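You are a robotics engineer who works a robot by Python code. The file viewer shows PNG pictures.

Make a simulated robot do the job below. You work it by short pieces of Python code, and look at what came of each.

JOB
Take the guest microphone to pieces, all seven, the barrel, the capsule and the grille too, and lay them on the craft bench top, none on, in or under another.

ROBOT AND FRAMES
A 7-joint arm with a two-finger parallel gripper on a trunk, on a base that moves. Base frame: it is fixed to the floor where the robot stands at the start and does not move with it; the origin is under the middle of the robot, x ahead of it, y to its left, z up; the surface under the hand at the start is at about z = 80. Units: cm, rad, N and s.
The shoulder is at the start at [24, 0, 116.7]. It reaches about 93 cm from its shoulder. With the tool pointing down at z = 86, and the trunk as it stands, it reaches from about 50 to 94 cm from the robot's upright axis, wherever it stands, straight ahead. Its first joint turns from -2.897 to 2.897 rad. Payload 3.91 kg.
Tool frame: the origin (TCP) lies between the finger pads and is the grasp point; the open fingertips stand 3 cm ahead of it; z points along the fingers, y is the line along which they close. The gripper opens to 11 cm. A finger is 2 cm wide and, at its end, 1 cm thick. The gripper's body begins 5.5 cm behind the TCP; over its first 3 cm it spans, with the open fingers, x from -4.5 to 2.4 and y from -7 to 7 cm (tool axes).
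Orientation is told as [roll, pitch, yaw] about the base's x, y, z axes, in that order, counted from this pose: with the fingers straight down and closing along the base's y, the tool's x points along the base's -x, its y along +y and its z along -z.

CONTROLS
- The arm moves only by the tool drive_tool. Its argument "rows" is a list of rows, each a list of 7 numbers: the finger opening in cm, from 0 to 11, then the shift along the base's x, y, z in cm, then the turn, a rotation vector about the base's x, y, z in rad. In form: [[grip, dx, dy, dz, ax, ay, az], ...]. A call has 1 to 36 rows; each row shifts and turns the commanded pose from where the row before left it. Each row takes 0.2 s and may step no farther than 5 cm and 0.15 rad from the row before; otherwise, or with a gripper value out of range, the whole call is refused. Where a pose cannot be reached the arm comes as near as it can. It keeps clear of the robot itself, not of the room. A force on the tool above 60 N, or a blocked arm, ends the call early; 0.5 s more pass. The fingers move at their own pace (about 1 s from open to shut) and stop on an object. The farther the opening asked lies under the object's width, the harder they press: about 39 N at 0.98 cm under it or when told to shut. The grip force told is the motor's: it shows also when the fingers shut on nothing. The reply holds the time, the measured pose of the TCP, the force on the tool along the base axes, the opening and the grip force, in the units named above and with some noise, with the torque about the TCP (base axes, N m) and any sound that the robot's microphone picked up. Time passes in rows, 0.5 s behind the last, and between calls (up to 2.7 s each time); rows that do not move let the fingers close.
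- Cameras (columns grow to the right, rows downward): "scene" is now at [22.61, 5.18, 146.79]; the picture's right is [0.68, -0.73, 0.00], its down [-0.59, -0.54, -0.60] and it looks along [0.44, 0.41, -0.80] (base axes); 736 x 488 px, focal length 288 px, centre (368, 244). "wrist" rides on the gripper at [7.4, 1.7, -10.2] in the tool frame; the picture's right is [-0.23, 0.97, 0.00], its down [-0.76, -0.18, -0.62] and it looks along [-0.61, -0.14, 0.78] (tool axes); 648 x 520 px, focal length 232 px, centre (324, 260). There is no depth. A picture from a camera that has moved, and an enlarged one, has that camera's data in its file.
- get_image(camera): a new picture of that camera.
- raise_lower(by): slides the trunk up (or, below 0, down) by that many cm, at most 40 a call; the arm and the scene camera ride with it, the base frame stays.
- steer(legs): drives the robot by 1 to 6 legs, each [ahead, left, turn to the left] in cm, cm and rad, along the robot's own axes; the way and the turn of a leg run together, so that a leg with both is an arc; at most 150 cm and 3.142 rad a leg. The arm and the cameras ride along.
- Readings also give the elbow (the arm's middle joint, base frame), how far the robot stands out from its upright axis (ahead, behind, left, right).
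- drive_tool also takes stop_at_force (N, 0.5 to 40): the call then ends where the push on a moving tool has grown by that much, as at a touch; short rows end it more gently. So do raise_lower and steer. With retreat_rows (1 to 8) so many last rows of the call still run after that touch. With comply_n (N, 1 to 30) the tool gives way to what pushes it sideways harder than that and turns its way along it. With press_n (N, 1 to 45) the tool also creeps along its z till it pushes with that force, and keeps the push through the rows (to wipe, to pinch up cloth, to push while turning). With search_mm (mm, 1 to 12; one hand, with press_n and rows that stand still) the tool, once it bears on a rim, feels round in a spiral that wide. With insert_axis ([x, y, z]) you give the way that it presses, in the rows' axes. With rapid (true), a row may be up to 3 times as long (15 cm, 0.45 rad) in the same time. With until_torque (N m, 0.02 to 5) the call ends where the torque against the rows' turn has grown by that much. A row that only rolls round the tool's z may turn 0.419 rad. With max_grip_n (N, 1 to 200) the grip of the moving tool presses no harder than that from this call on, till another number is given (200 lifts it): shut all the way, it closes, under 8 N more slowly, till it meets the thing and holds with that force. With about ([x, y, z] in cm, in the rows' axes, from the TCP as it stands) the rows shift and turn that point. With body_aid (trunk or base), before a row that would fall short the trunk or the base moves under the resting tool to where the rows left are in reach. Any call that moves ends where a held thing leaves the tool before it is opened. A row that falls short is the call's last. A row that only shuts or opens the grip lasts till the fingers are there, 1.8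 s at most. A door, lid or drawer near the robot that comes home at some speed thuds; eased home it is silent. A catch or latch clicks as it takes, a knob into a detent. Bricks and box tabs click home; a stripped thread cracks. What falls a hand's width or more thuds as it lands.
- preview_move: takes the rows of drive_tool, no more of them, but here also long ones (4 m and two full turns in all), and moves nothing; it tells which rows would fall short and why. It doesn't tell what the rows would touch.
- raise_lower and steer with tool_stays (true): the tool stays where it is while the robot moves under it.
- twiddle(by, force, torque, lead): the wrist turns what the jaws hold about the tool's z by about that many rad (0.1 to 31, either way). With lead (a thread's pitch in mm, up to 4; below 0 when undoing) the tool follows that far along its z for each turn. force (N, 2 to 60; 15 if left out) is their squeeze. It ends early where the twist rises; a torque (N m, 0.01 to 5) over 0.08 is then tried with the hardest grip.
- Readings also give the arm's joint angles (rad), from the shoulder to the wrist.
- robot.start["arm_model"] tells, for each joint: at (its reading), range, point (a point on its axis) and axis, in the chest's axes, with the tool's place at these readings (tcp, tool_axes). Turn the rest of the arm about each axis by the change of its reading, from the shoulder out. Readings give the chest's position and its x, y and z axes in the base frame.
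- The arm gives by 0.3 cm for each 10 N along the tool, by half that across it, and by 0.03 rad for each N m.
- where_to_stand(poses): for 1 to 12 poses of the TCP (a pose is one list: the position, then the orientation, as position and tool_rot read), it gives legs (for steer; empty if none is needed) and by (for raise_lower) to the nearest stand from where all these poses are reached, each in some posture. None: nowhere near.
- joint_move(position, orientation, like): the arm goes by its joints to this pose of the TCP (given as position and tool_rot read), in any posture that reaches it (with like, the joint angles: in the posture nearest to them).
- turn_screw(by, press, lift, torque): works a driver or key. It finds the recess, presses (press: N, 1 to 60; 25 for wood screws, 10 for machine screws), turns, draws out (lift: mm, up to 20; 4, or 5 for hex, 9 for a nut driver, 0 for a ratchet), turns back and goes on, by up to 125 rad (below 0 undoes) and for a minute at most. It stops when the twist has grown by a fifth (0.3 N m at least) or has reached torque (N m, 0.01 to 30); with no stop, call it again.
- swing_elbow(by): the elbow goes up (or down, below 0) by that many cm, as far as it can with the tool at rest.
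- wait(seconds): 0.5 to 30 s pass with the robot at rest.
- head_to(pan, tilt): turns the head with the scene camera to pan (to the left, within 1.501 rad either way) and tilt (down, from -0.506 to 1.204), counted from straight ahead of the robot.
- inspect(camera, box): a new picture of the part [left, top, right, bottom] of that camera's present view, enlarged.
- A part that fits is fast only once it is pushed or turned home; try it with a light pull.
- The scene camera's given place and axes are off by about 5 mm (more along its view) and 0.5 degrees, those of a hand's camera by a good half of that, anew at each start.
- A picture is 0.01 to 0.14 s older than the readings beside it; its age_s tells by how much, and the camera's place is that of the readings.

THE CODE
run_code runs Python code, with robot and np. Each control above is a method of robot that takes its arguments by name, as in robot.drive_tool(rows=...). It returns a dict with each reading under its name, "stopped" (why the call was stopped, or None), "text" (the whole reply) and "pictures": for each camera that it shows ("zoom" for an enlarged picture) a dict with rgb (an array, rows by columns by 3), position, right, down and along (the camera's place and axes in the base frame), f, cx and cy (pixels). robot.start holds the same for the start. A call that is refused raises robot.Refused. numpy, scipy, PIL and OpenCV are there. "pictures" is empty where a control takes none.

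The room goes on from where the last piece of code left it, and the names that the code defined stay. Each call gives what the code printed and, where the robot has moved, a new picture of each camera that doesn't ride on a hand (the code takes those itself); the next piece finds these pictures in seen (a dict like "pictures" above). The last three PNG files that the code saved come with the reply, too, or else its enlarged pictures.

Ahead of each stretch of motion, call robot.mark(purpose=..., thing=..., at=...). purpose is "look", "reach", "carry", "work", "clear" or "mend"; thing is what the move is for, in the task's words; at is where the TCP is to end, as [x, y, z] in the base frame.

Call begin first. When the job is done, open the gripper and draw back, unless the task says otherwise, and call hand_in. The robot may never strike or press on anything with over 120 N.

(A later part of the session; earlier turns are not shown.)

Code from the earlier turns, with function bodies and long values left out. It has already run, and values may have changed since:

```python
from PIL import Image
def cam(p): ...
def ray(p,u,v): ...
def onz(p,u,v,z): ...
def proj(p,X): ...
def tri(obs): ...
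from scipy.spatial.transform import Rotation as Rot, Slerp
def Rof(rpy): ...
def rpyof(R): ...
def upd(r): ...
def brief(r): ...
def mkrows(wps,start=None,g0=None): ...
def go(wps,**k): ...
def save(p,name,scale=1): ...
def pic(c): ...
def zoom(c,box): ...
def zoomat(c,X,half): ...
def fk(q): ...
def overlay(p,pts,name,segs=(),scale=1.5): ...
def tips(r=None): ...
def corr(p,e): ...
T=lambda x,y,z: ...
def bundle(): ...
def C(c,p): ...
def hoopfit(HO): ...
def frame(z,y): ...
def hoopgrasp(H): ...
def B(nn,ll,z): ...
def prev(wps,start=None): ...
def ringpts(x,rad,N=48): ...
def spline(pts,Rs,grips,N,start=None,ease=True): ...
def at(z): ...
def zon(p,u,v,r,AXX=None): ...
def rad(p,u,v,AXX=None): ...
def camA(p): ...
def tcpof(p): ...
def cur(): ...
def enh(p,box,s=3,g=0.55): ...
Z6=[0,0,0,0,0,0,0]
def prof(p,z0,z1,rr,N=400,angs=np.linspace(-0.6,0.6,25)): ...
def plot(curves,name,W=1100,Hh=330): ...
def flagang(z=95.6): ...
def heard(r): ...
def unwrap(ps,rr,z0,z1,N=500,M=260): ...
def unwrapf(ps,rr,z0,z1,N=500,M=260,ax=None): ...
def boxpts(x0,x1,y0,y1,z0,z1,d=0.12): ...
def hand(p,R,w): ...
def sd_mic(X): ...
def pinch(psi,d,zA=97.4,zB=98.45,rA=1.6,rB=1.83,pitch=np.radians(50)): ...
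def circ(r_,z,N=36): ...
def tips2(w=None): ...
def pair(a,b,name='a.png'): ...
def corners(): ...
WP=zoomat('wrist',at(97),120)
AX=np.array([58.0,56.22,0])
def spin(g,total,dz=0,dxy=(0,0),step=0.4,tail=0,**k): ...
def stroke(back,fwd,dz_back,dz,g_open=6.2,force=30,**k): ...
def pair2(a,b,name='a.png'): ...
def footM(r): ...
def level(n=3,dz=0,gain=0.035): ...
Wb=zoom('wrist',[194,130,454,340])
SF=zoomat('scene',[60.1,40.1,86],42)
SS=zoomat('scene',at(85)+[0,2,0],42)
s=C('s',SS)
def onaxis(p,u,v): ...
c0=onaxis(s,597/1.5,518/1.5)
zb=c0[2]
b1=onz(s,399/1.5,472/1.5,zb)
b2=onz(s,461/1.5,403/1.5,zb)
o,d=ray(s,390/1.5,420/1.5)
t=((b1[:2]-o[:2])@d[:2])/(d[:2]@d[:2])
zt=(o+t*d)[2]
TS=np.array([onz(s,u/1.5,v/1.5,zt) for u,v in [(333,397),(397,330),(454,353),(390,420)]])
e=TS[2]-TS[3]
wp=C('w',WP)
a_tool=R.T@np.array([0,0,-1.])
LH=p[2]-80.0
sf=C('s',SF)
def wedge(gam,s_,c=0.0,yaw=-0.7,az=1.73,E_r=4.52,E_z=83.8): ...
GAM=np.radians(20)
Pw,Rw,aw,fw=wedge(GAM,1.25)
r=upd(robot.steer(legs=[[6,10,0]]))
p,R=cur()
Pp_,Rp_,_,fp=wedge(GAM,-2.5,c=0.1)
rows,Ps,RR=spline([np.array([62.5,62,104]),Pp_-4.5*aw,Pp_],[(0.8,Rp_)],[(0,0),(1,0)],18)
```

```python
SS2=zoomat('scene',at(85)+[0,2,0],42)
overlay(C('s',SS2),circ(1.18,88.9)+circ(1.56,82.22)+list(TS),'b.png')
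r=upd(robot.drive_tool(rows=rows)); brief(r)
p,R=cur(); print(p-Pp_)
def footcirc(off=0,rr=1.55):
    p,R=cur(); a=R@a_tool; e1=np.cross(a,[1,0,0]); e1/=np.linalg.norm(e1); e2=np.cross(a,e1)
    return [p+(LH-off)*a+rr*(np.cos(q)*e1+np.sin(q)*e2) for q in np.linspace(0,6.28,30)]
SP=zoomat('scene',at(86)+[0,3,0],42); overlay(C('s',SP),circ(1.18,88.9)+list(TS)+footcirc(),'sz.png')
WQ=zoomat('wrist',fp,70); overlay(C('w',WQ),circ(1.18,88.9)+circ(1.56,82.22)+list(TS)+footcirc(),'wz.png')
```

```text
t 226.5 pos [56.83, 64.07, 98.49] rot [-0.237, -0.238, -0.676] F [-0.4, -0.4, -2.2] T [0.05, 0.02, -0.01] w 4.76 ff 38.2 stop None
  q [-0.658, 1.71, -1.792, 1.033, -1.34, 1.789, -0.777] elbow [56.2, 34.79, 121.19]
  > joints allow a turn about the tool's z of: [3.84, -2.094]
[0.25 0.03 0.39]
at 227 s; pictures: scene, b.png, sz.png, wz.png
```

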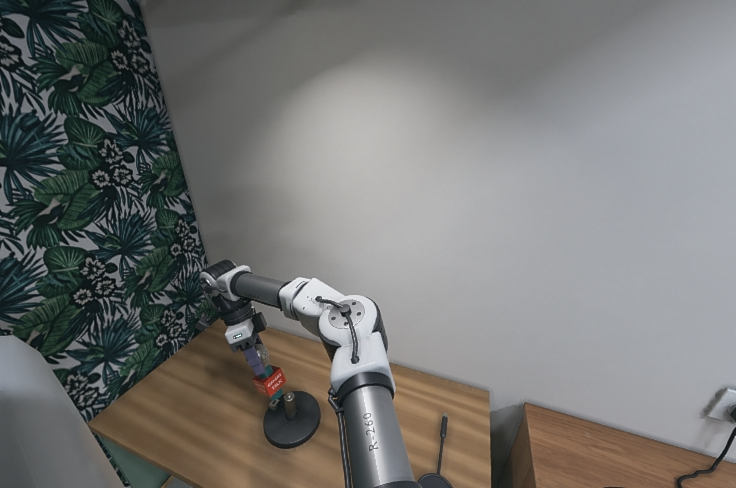

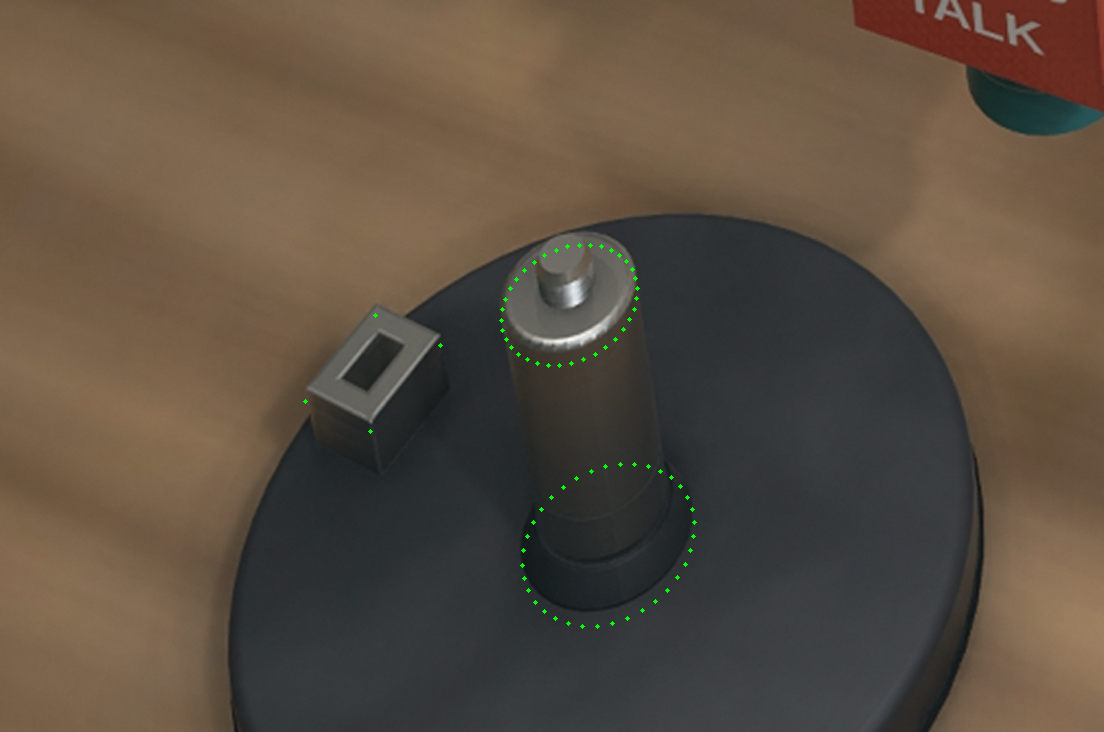

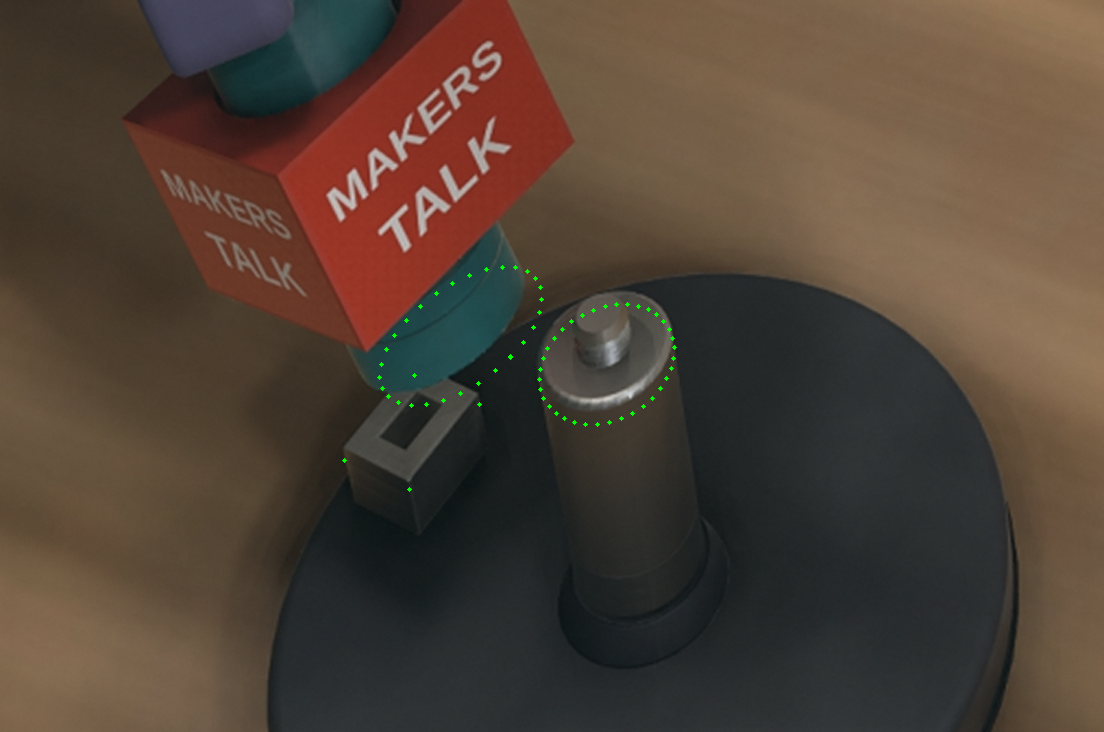

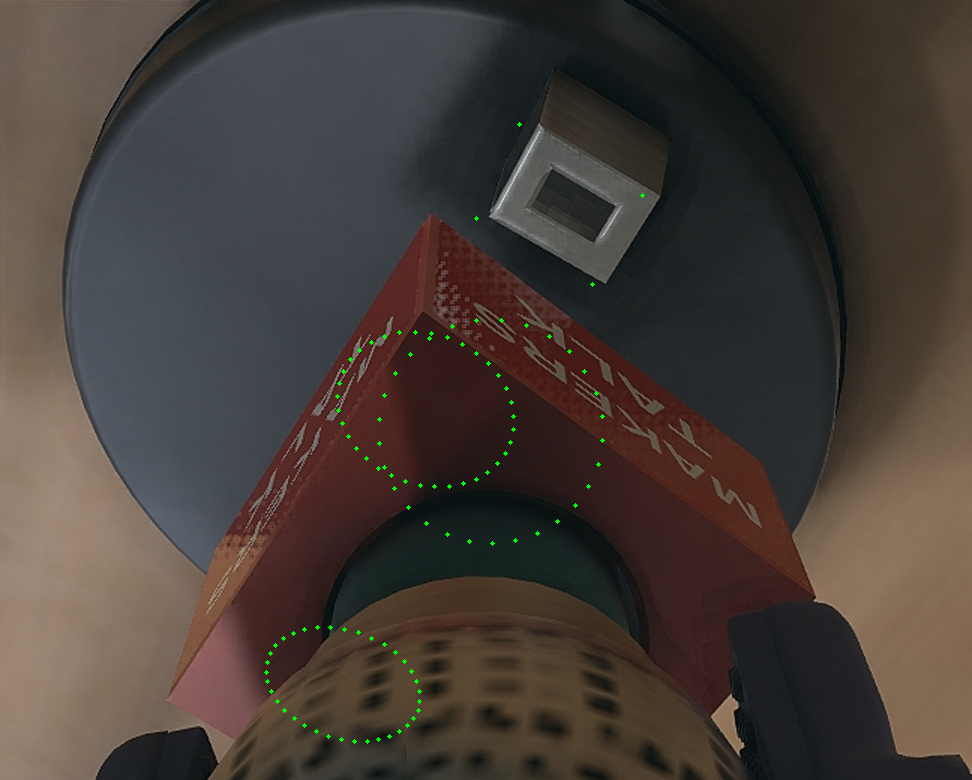

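```python
Wn=zoom('wrist',[194,130,454,340]); pair2(Wb,Wn)
SP=zoomat('scene',at(91)+[0,5,0],62); overlay(C('s',SP),circ(1.18,88.9)+list(TS)+footcirc()+footcirc(9.0,1.85),'sz.png',tips2())
wq=C('w',WQ)
for z in (83.5,83.8,84.1):
    TW=np.array([onz(wq,u/1.5,v/1.5,z) for u,v in [(540,123),(660,196),(607,282),(490,216)]]); print(z,TW.mean(0)-TS.mean(0),np.linalg.norm(TW[2]-TW[3]))
```

```text
83.5 [ 0.24  0.02 -0.28] 1.9682457761065542
83.8 [0.17 0.18 0.02] 1.9415021109522026
84.1 [0.1  0.34 0.32] 1.914758445797858
at 227 s; pictures: a.png, sz.png
```

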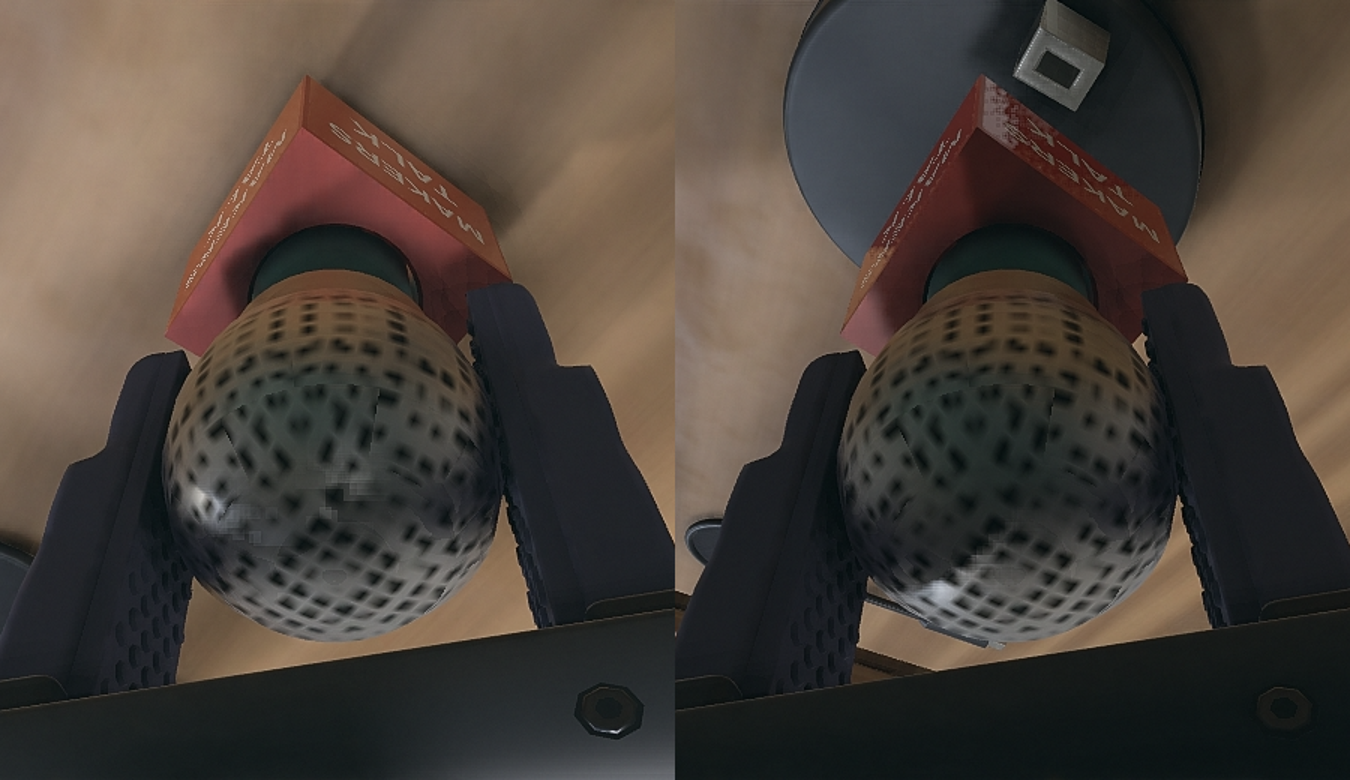

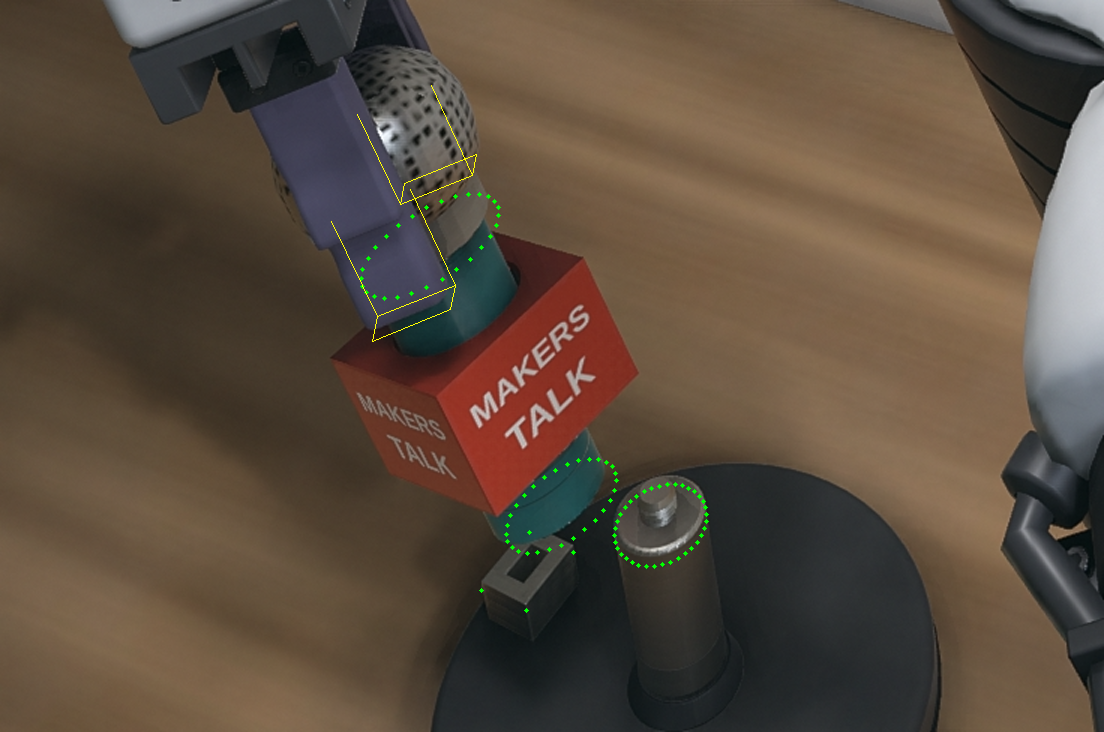

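```python
AX=np.array([58.26,56.19,0])
P1,R1,aw,f1=wedge(GAM,-0.6,c=0.12,E_z=83.45)
P2,_,_,f2=wedge(GAM,1.7,c=0.12,E_z=83.45)
robot.mark(purpose="work", thing="barrel", at=P2.round(1).tolist())
r=go([(P1,R1,0,0.6),(P2,R1,0,0.2)],stop_at_force=5)
p,R=cur(); print('depth s',(p-P1)@aw-0.6)
SP=zoomat('scene',at(85)+[0,3,0],42); Image.fromarray(enh(SP,(100,0,640,488),1.7,0.7)).save('a.png')
WQ=zoomat('wrist',f2,70); save(WQ,'wz.png',1.5)
```

```text
t 230.4 pos [56.97, 62.8, 93.75] rot [-0.237, -0.243, -0.676] F [-0.4, 1.7, -1.2] T [0.16, 0.08, -0.01] w 4.76 ff 37.7 stop None
  q [-0.62, 1.656, -1.824, 1.103, -1.374, 1.723, -0.744] elbow [57.28, 33.97, 119.26]
  > joints allow a turn about the tool's z of: [3.84, -2.269]
depth s 1.643385242994389
at 230 s; pictures: scene, a.png, wz.png
```

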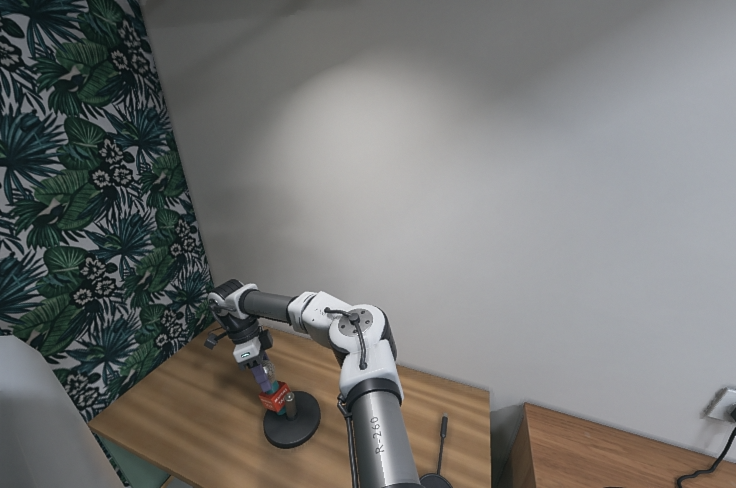

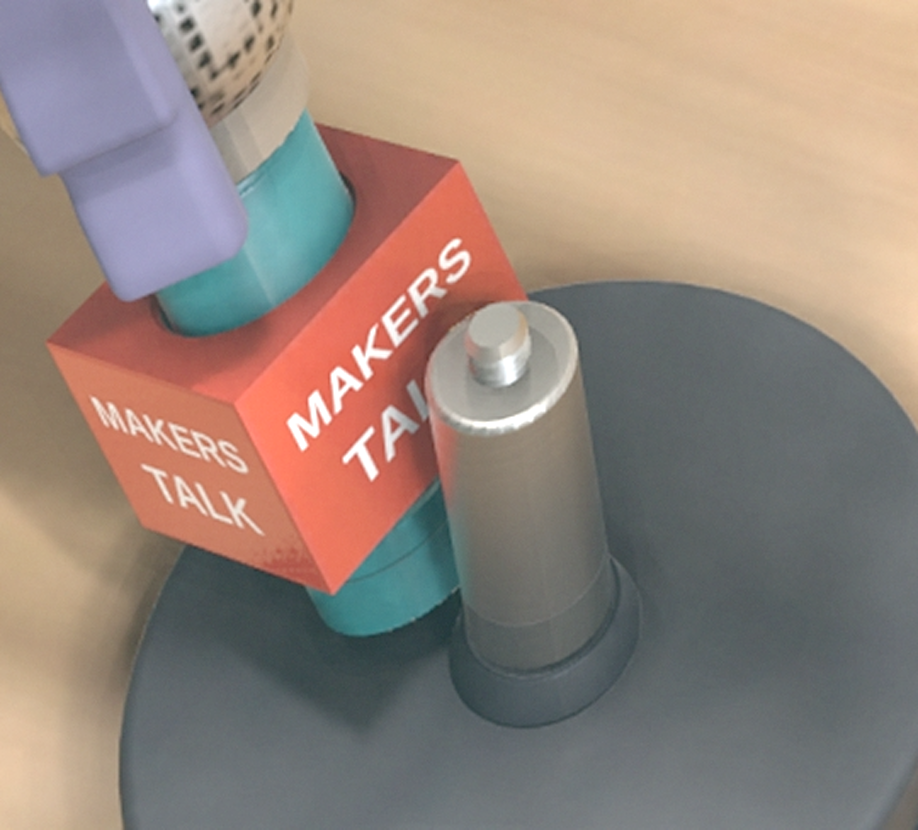

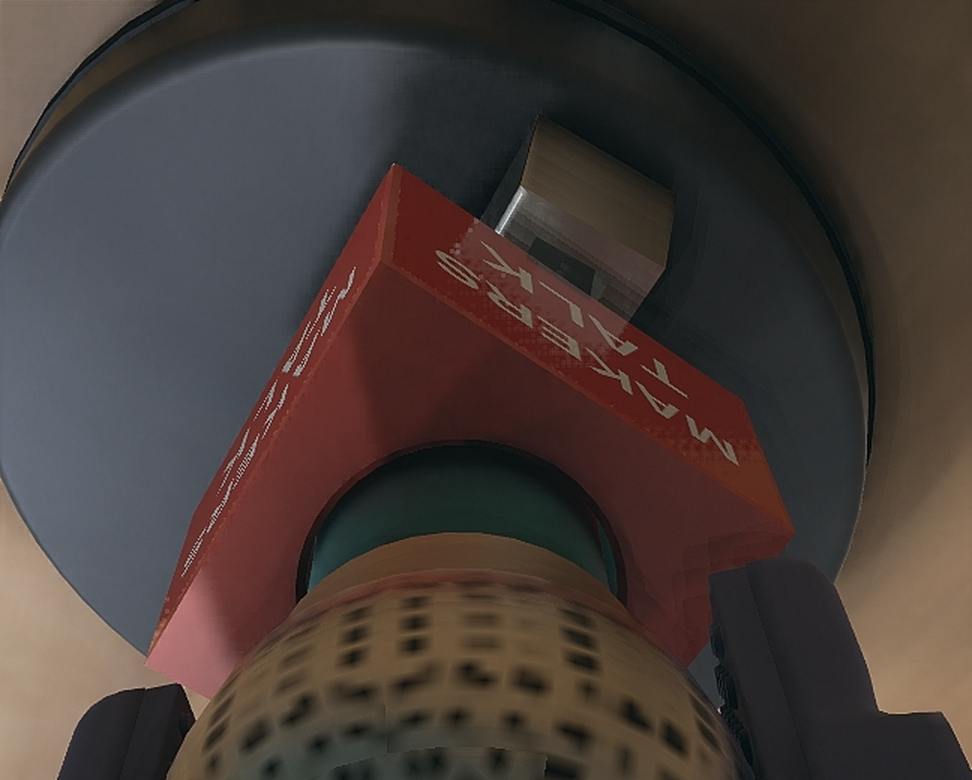

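```python
def wr(r):
    F=np.array(r.get('mean force',r['contact_force']));T_=np.array(r['ft_torque']); p,R=cur()
    n_s=np.array([np.cos(1.73),np.sin(1.73),0]); t_s=np.cross(n_s,[0,0,1]); m=np.cross(t_s,aw); m*=np.sign(m@n_s)
    Fc=F+[0,0,2.7]; Mf=T_+np.cross(-aw*LH/100,F)-np.cross(-aw*0.06,[0,0,-2.7])
    print('s %.2f P %.1f Fout %.1f Ftan %.1f | Tax %.2f Mfoot(t) %.2f Mfoot(m) %.2f'%((p-P1)@aw-0.6,-Fc@aw,Fc@m,Fc@t_s,-T_@aw,Mf@t_s,Mf@m),r['tool_rot'],r['gripper_width'],r['stopped'],heard(r))
for i in range(4):
    r=upd(robot.drive_tool(rows=[[0,*(aw*0.17),0,0,0]]*2+[Z6]*3)); wr(r)
    if -(np.array(r['mean force'])+[0,0,2.7])@aw>20: break
SP=zoomat('scene',at(85)+[0,3,0],42); Image.fromarray(enh(SP,(100,0,640,488),1.7,0.7)).save('b.png')
Wa=zoom('wrist',[194,130,454,340]); pair2(Wn,Wa)
```

```text
s 1.73 P 4.7 Fout 1.9 Ftan -0.7 | Tax 0.00 Mfoot(t) 0.01 Mfoot(m) 0.03 [-0.234, -0.238, -0.675] 4.76 None []
s 1.78 P 11.2 Fout 1.9 Ftan 0.2 | Tax -0.04 Mfoot(t) 0.05 Mfoot(m) 0.05 [-0.229, -0.238, -0.676] 4.76 None []
s 1.80 P 17.0 Fout 1.9 Ftan -0.3 | Tax -0.03 Mfoot(t) 0.07 Mfoot(m) 0.05 [-0.227, -0.236, -0.677] 4.76 None []
s 1.79 P 23.2 Fout -0.0 Ftan 0.6 | Tax -0.08 Mfoot(t) 0.31 Mfoot(m) 0.03 [-0.221, -0.238, -0.679] 4.76 None []
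at 235 s; pictures: scene, b.png, a.png
```

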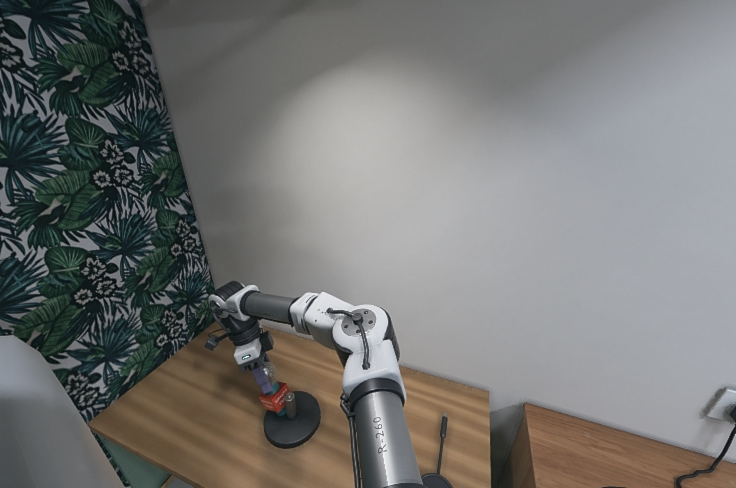

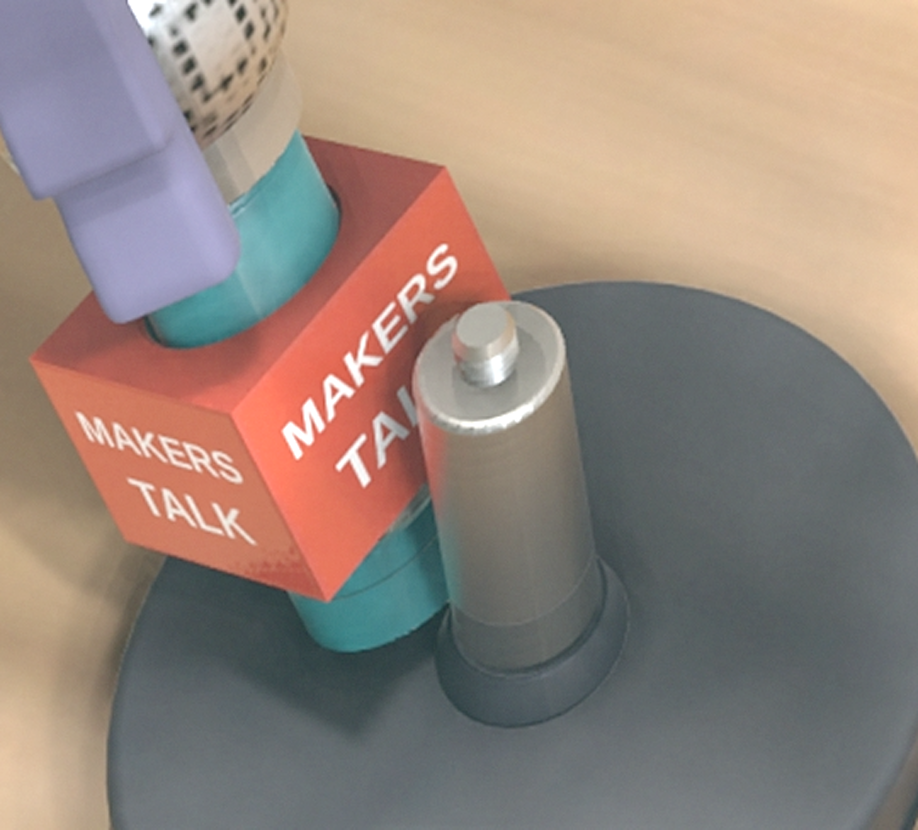

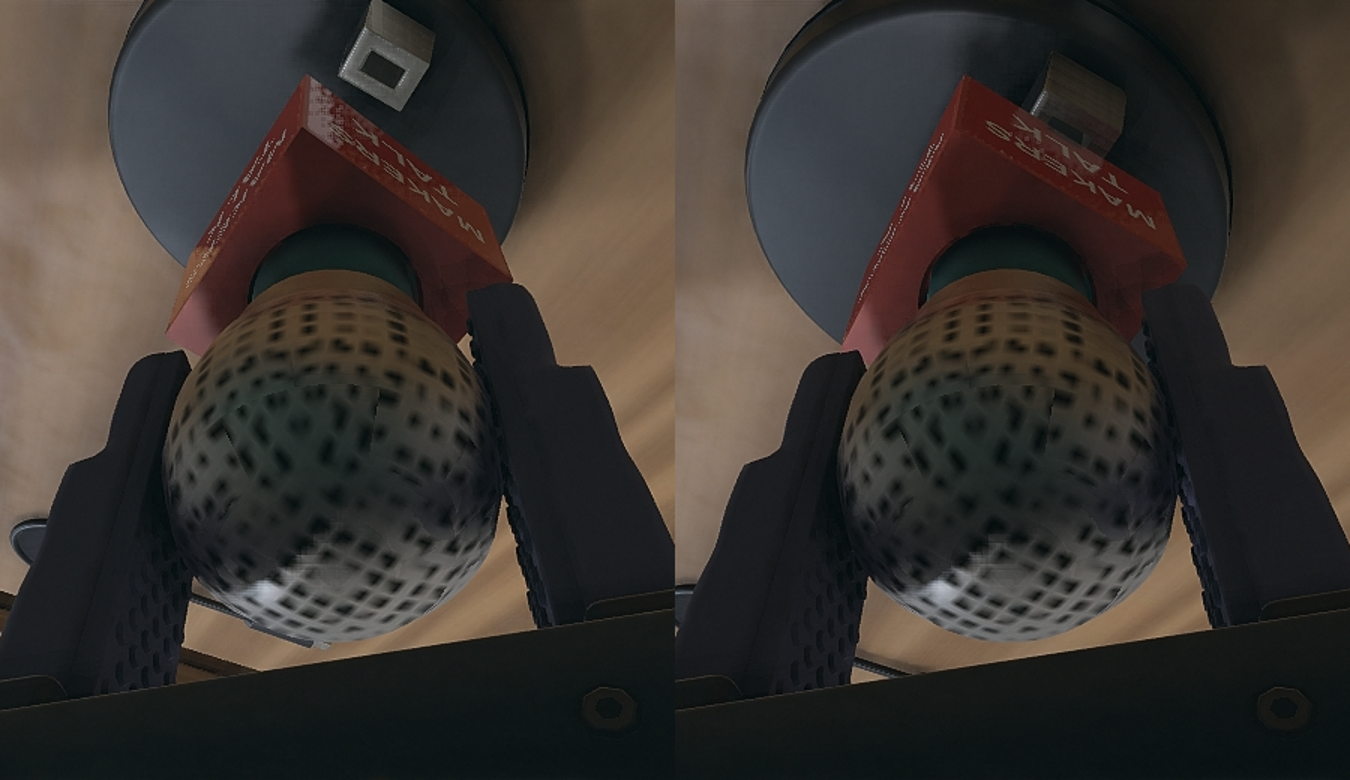

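```python
n_s=np.array([np.cos(1.73),np.sin(1.73),0]); lean_ax=np.cross([0,0,1.],n_s)
def lean(d):
    global aw
    r=upd(robot.drive_tool(rows=[[0,0,0,0,*(lean_ax*d/2)]]*2+[Z6]*3,about=(aw*(LH-0.8)).tolist()))
    p,R=cur(); aw=R@a_tool; wr(r); return r
for i in range(2): lean(0.035)
SP=zoomat('scene',at(85)+[0,3,0],42); Image.fromarray(enh(SP,(100,0,640,488),1.7,0.7)).save('b.png')
Wb=zoom('wrist',[194,130,454,340]); pair2(Wa,Wb)
```

```text
s 1.82 P 23.4 Fout -4.6 Ftan 0.4 | Tax -0.16 Mfoot(t) 0.63 Mfoot(m) 0.06 [-0.259, -0.266, -0.675] 4.76 None []
s 1.73 P 22.9 Fout -5.6 Ftan 0.2 | Tax -0.15 Mfoot(t) 0.72 Mfoot(m) 0.15 [-0.286, -0.294, -0.67] 4.76 None []
at 237 s; pictures: scene, b.png, a.png
```

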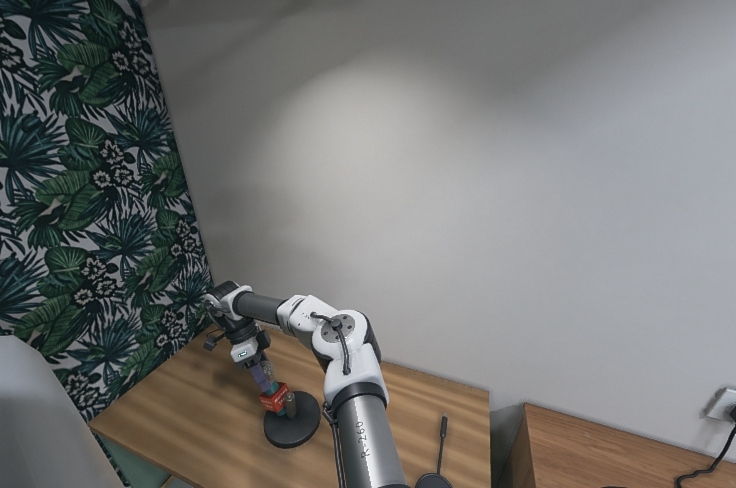

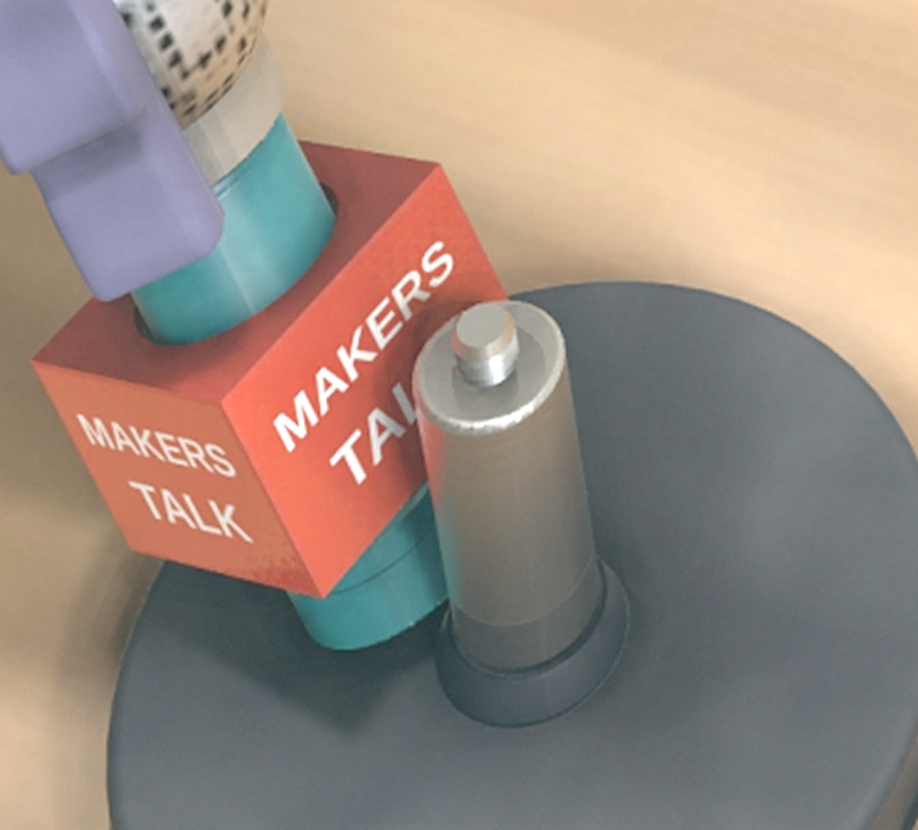

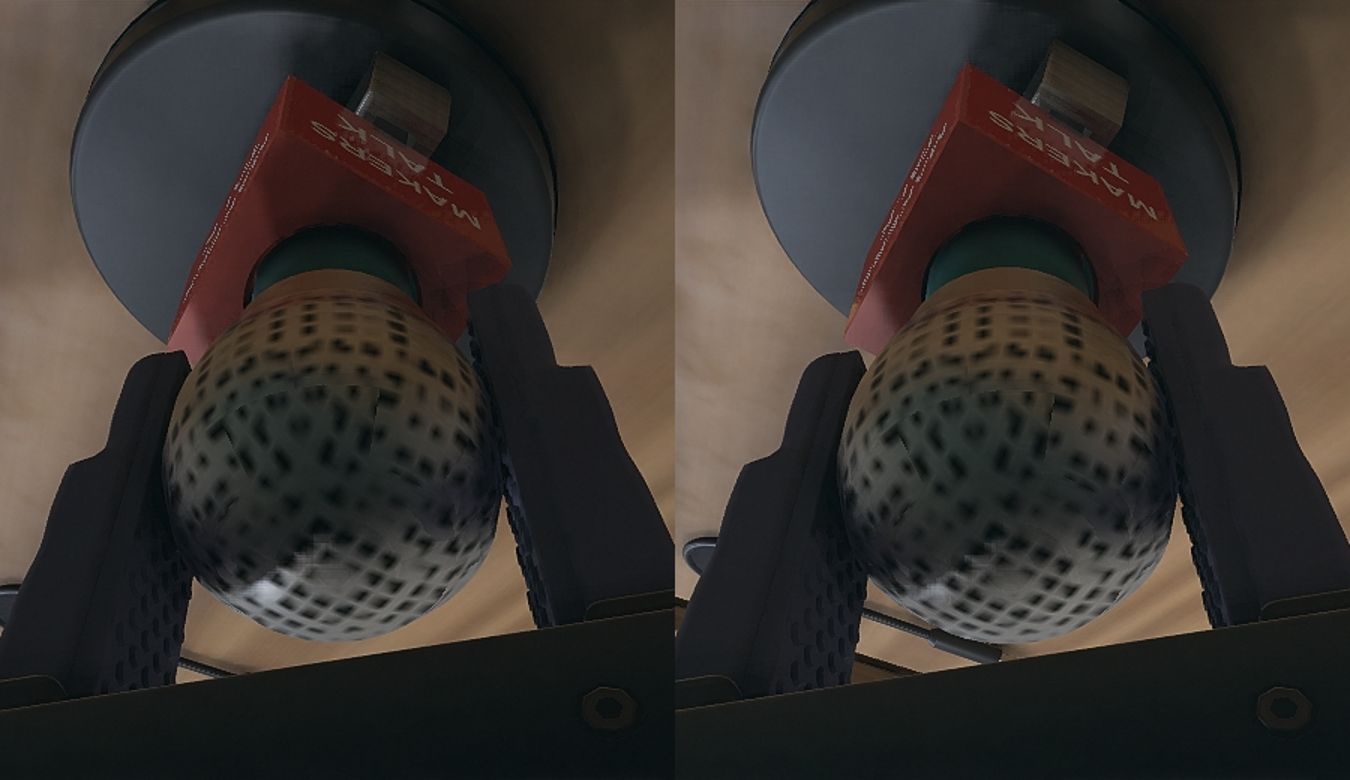

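```python
FOOT=AX+2.65*n_s+[0,0,82.5]
def axis_now():
    p,R=cur(); v=FOOT-p; return v/np.linalg.norm(v),np.linalg.norm(v)
print(axis_now(),aw)
def twist(d,push=0):
    r=upd(robot.drive_tool(rows=[[0,*(aw*push/2),*(-aw*d/2)]]*2+[Z6]*2)); wr(r); return r
Wa=Wb
for i in range(4):
    r=twist(0.04)
    if abs(np.array(r['ft_torque'])@aw)>1.1: break
SP=zoomat('scene',at(85)+[0,3,0],42); Image.fromarray(enh(SP,(100,0,640,488),1.7,0.7)).save('b.png')
Wb=zoom('wrist',[194,130,454,340]); pair2(Wa,Wb)
```

```text
(array([ 0.08, -0.37, -0.93]), np.float64(11.8526343783218)) [ 0.06 -0.4  -0.91]
s 1.76 P 23.9 Fout -4.6 Ftan 1.8 | Tax -0.25 Mfoot(t) 0.54 Mfoot(m) 0.18 [-0.289, -0.291, -0.635] 4.76 None []
s 1.78 P 23.0 Fout -5.3 Ftan -0.5 | Tax -0.23 Mfoot(t) 0.55 Mfoot(m) 0.07 [-0.307, -0.277, -0.591] 4.76 None []
s 1.78 P 22.5 Fout -5.9 Ftan 0.1 | Tax -0.27 Mfoot(t) 0.59 Mfoot(m) 0.17 [-0.32, -0.264, -0.555] 4.76 None []
s 1.73 P 25.0 Fout -6.2 Ftan 0.6 | Tax -0.27 Mfoot(t) 0.63 Mfoot(m) 0.17 [-0.334, -0.257, -0.513] 4.76 None []
at 241 s; pictures: scene, b.png, a.png
```

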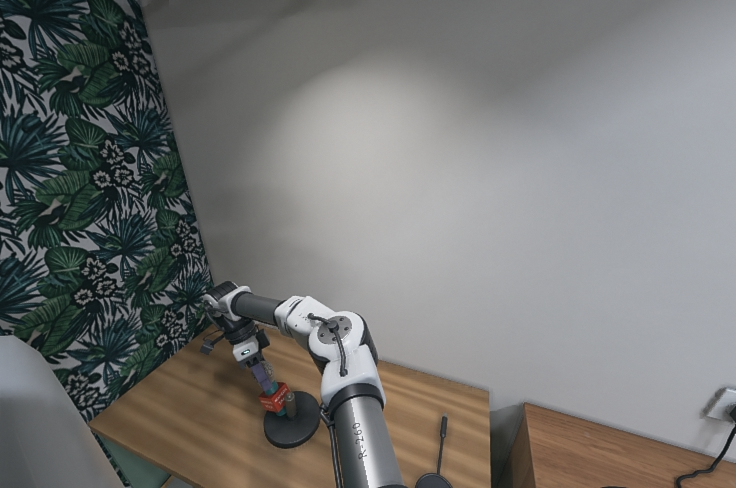

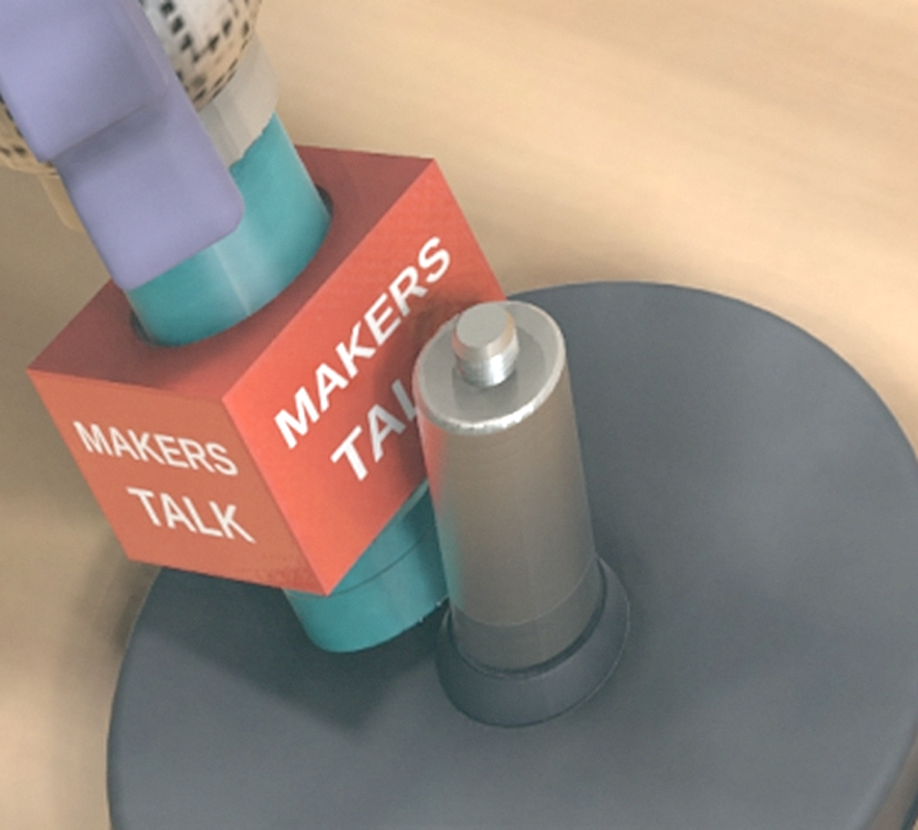

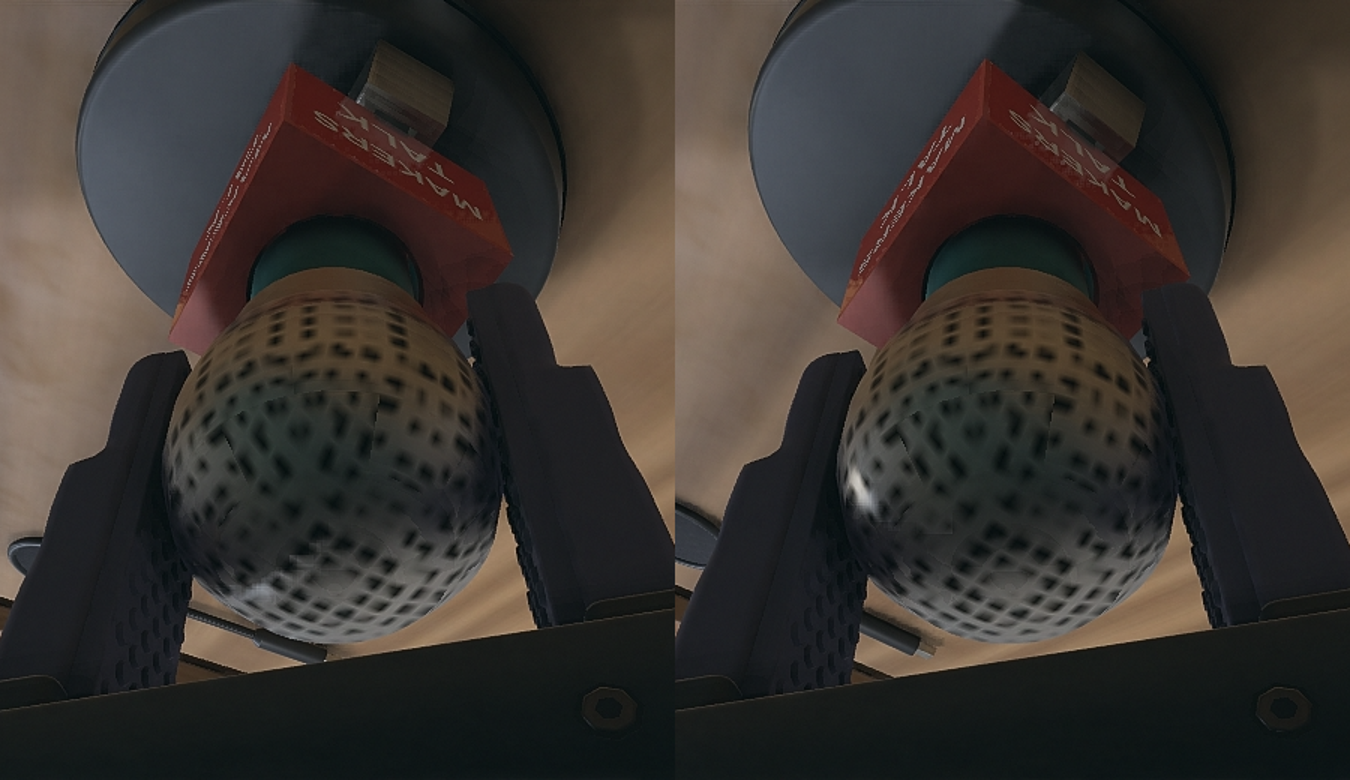

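```python
Wa=Wb
for i in range(4):
    r=twist(0.07)
    if abs(np.array(r['ft_torque'])@aw)>1.1: break
SP=zoomat('scene',at(85)+[0,3,0],42); Image.fromarray(enh(SP,(100,0,640,488),1.7,0.7)).save('b.png')
Wb=zoom('wrist',[194,130,454,340]); pair2(Wa,Wb)
```

```text
s 1.79 P 24.1 Fout -3.7 Ftan -0.8 | Tax -0.21 Mfoot(t) 0.43 Mfoot(m) 0.07 [-0.345, -0.227, -0.448] 4.76 None []
s 1.78 P 23.9 Fout -3.8 Ftan -0.2 | Tax -0.17 Mfoot(t) 0.57 Mfoot(m) 0.10 [-0.36, -0.205, -0.382] 4.76 None []
s 1.74 P 23.9 Fout -3.7 Ftan 0.3 | Tax -0.15 Mfoot(t) 0.53 Mfoot(m) 0.12 [-0.375, -0.18, -0.307] 4.76 None []
s 1.75 P 23.6 Fout -3.9 Ftan -0.5 | Tax -0.08 Mfoot(t) 0.56 Mfoot(m) -0.02 [-0.389, -0.151, -0.241] 4.76 None []
at 244 s; pictures: scene, b.png, a.png
```

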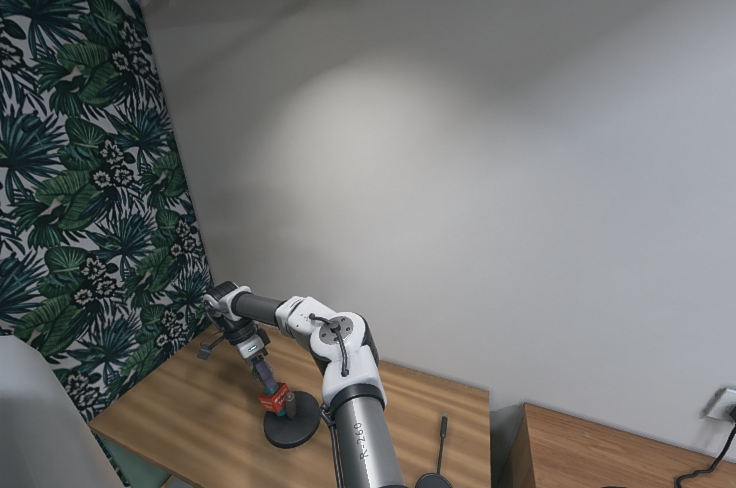

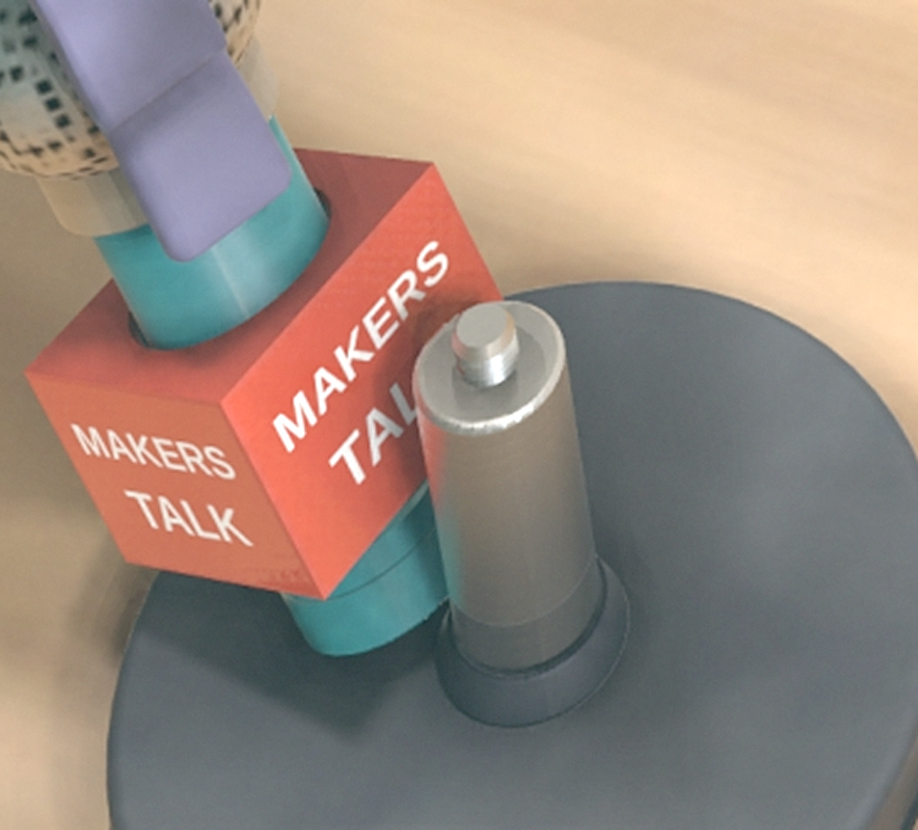

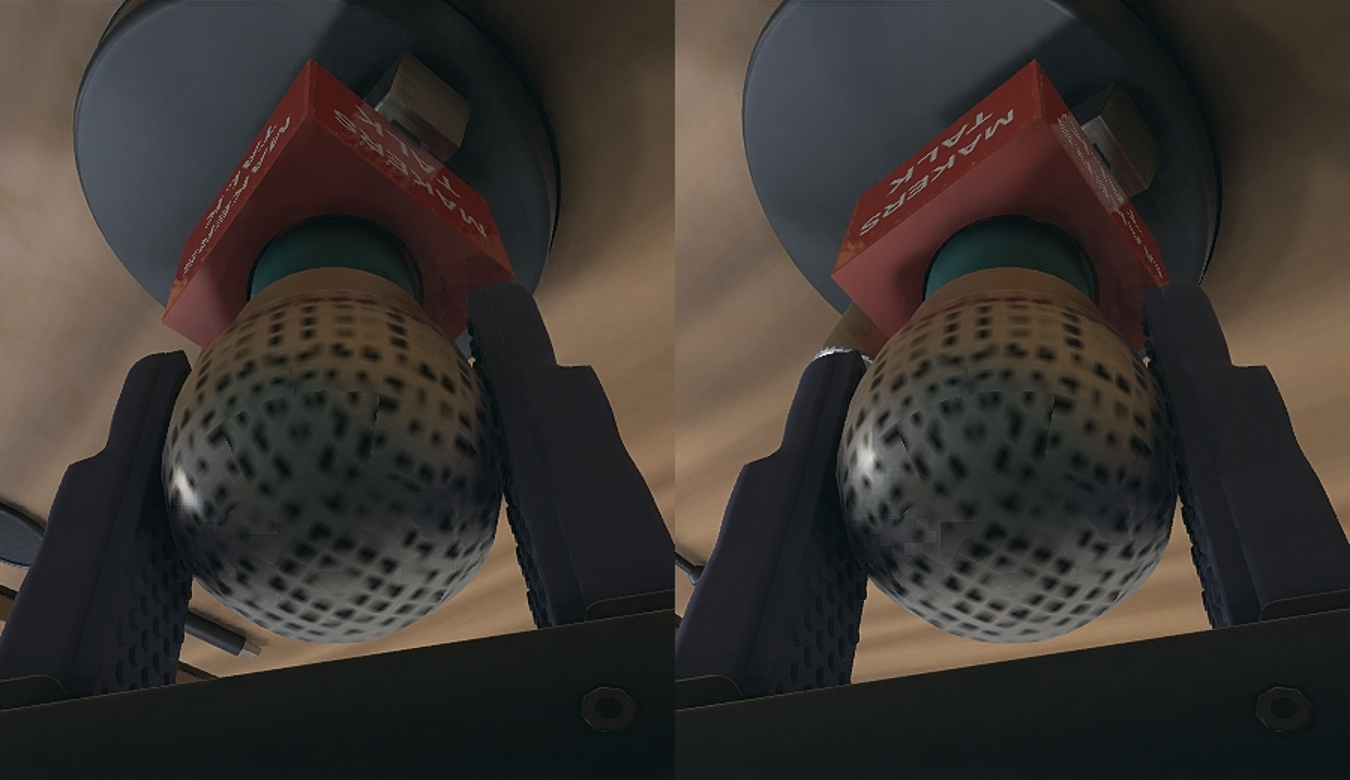

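```python
Wa=Wb
for i in range(2):
    r=twist(0.2)
SP=zoomat('scene',at(85)+[0,3,0],42); Image.fromarray(enh(SP,(100,0,640,488),1.7,0.7)).save('b.png')
Wb=zoom('wrist',[194,130,454,340]); pair2(Wa,Wb)
```

```text
s 1.71 P 24.6 Fout -1.9 Ftan -0.3 | Tax -0.06 Mfoot(t) 0.38 Mfoot(m) 0.05 [-0.411, -0.075, -0.054] 4.76 None []
s 1.68 P 24.8 Fout -1.7 Ftan -0.8 | Tax -0.09 Mfoot(t) 0.41 Mfoot(m) 0.03 [-0.419, 0.003, 0.127] 4.76 None []
at 246 s; pictures: scene, b.png, a.png
```

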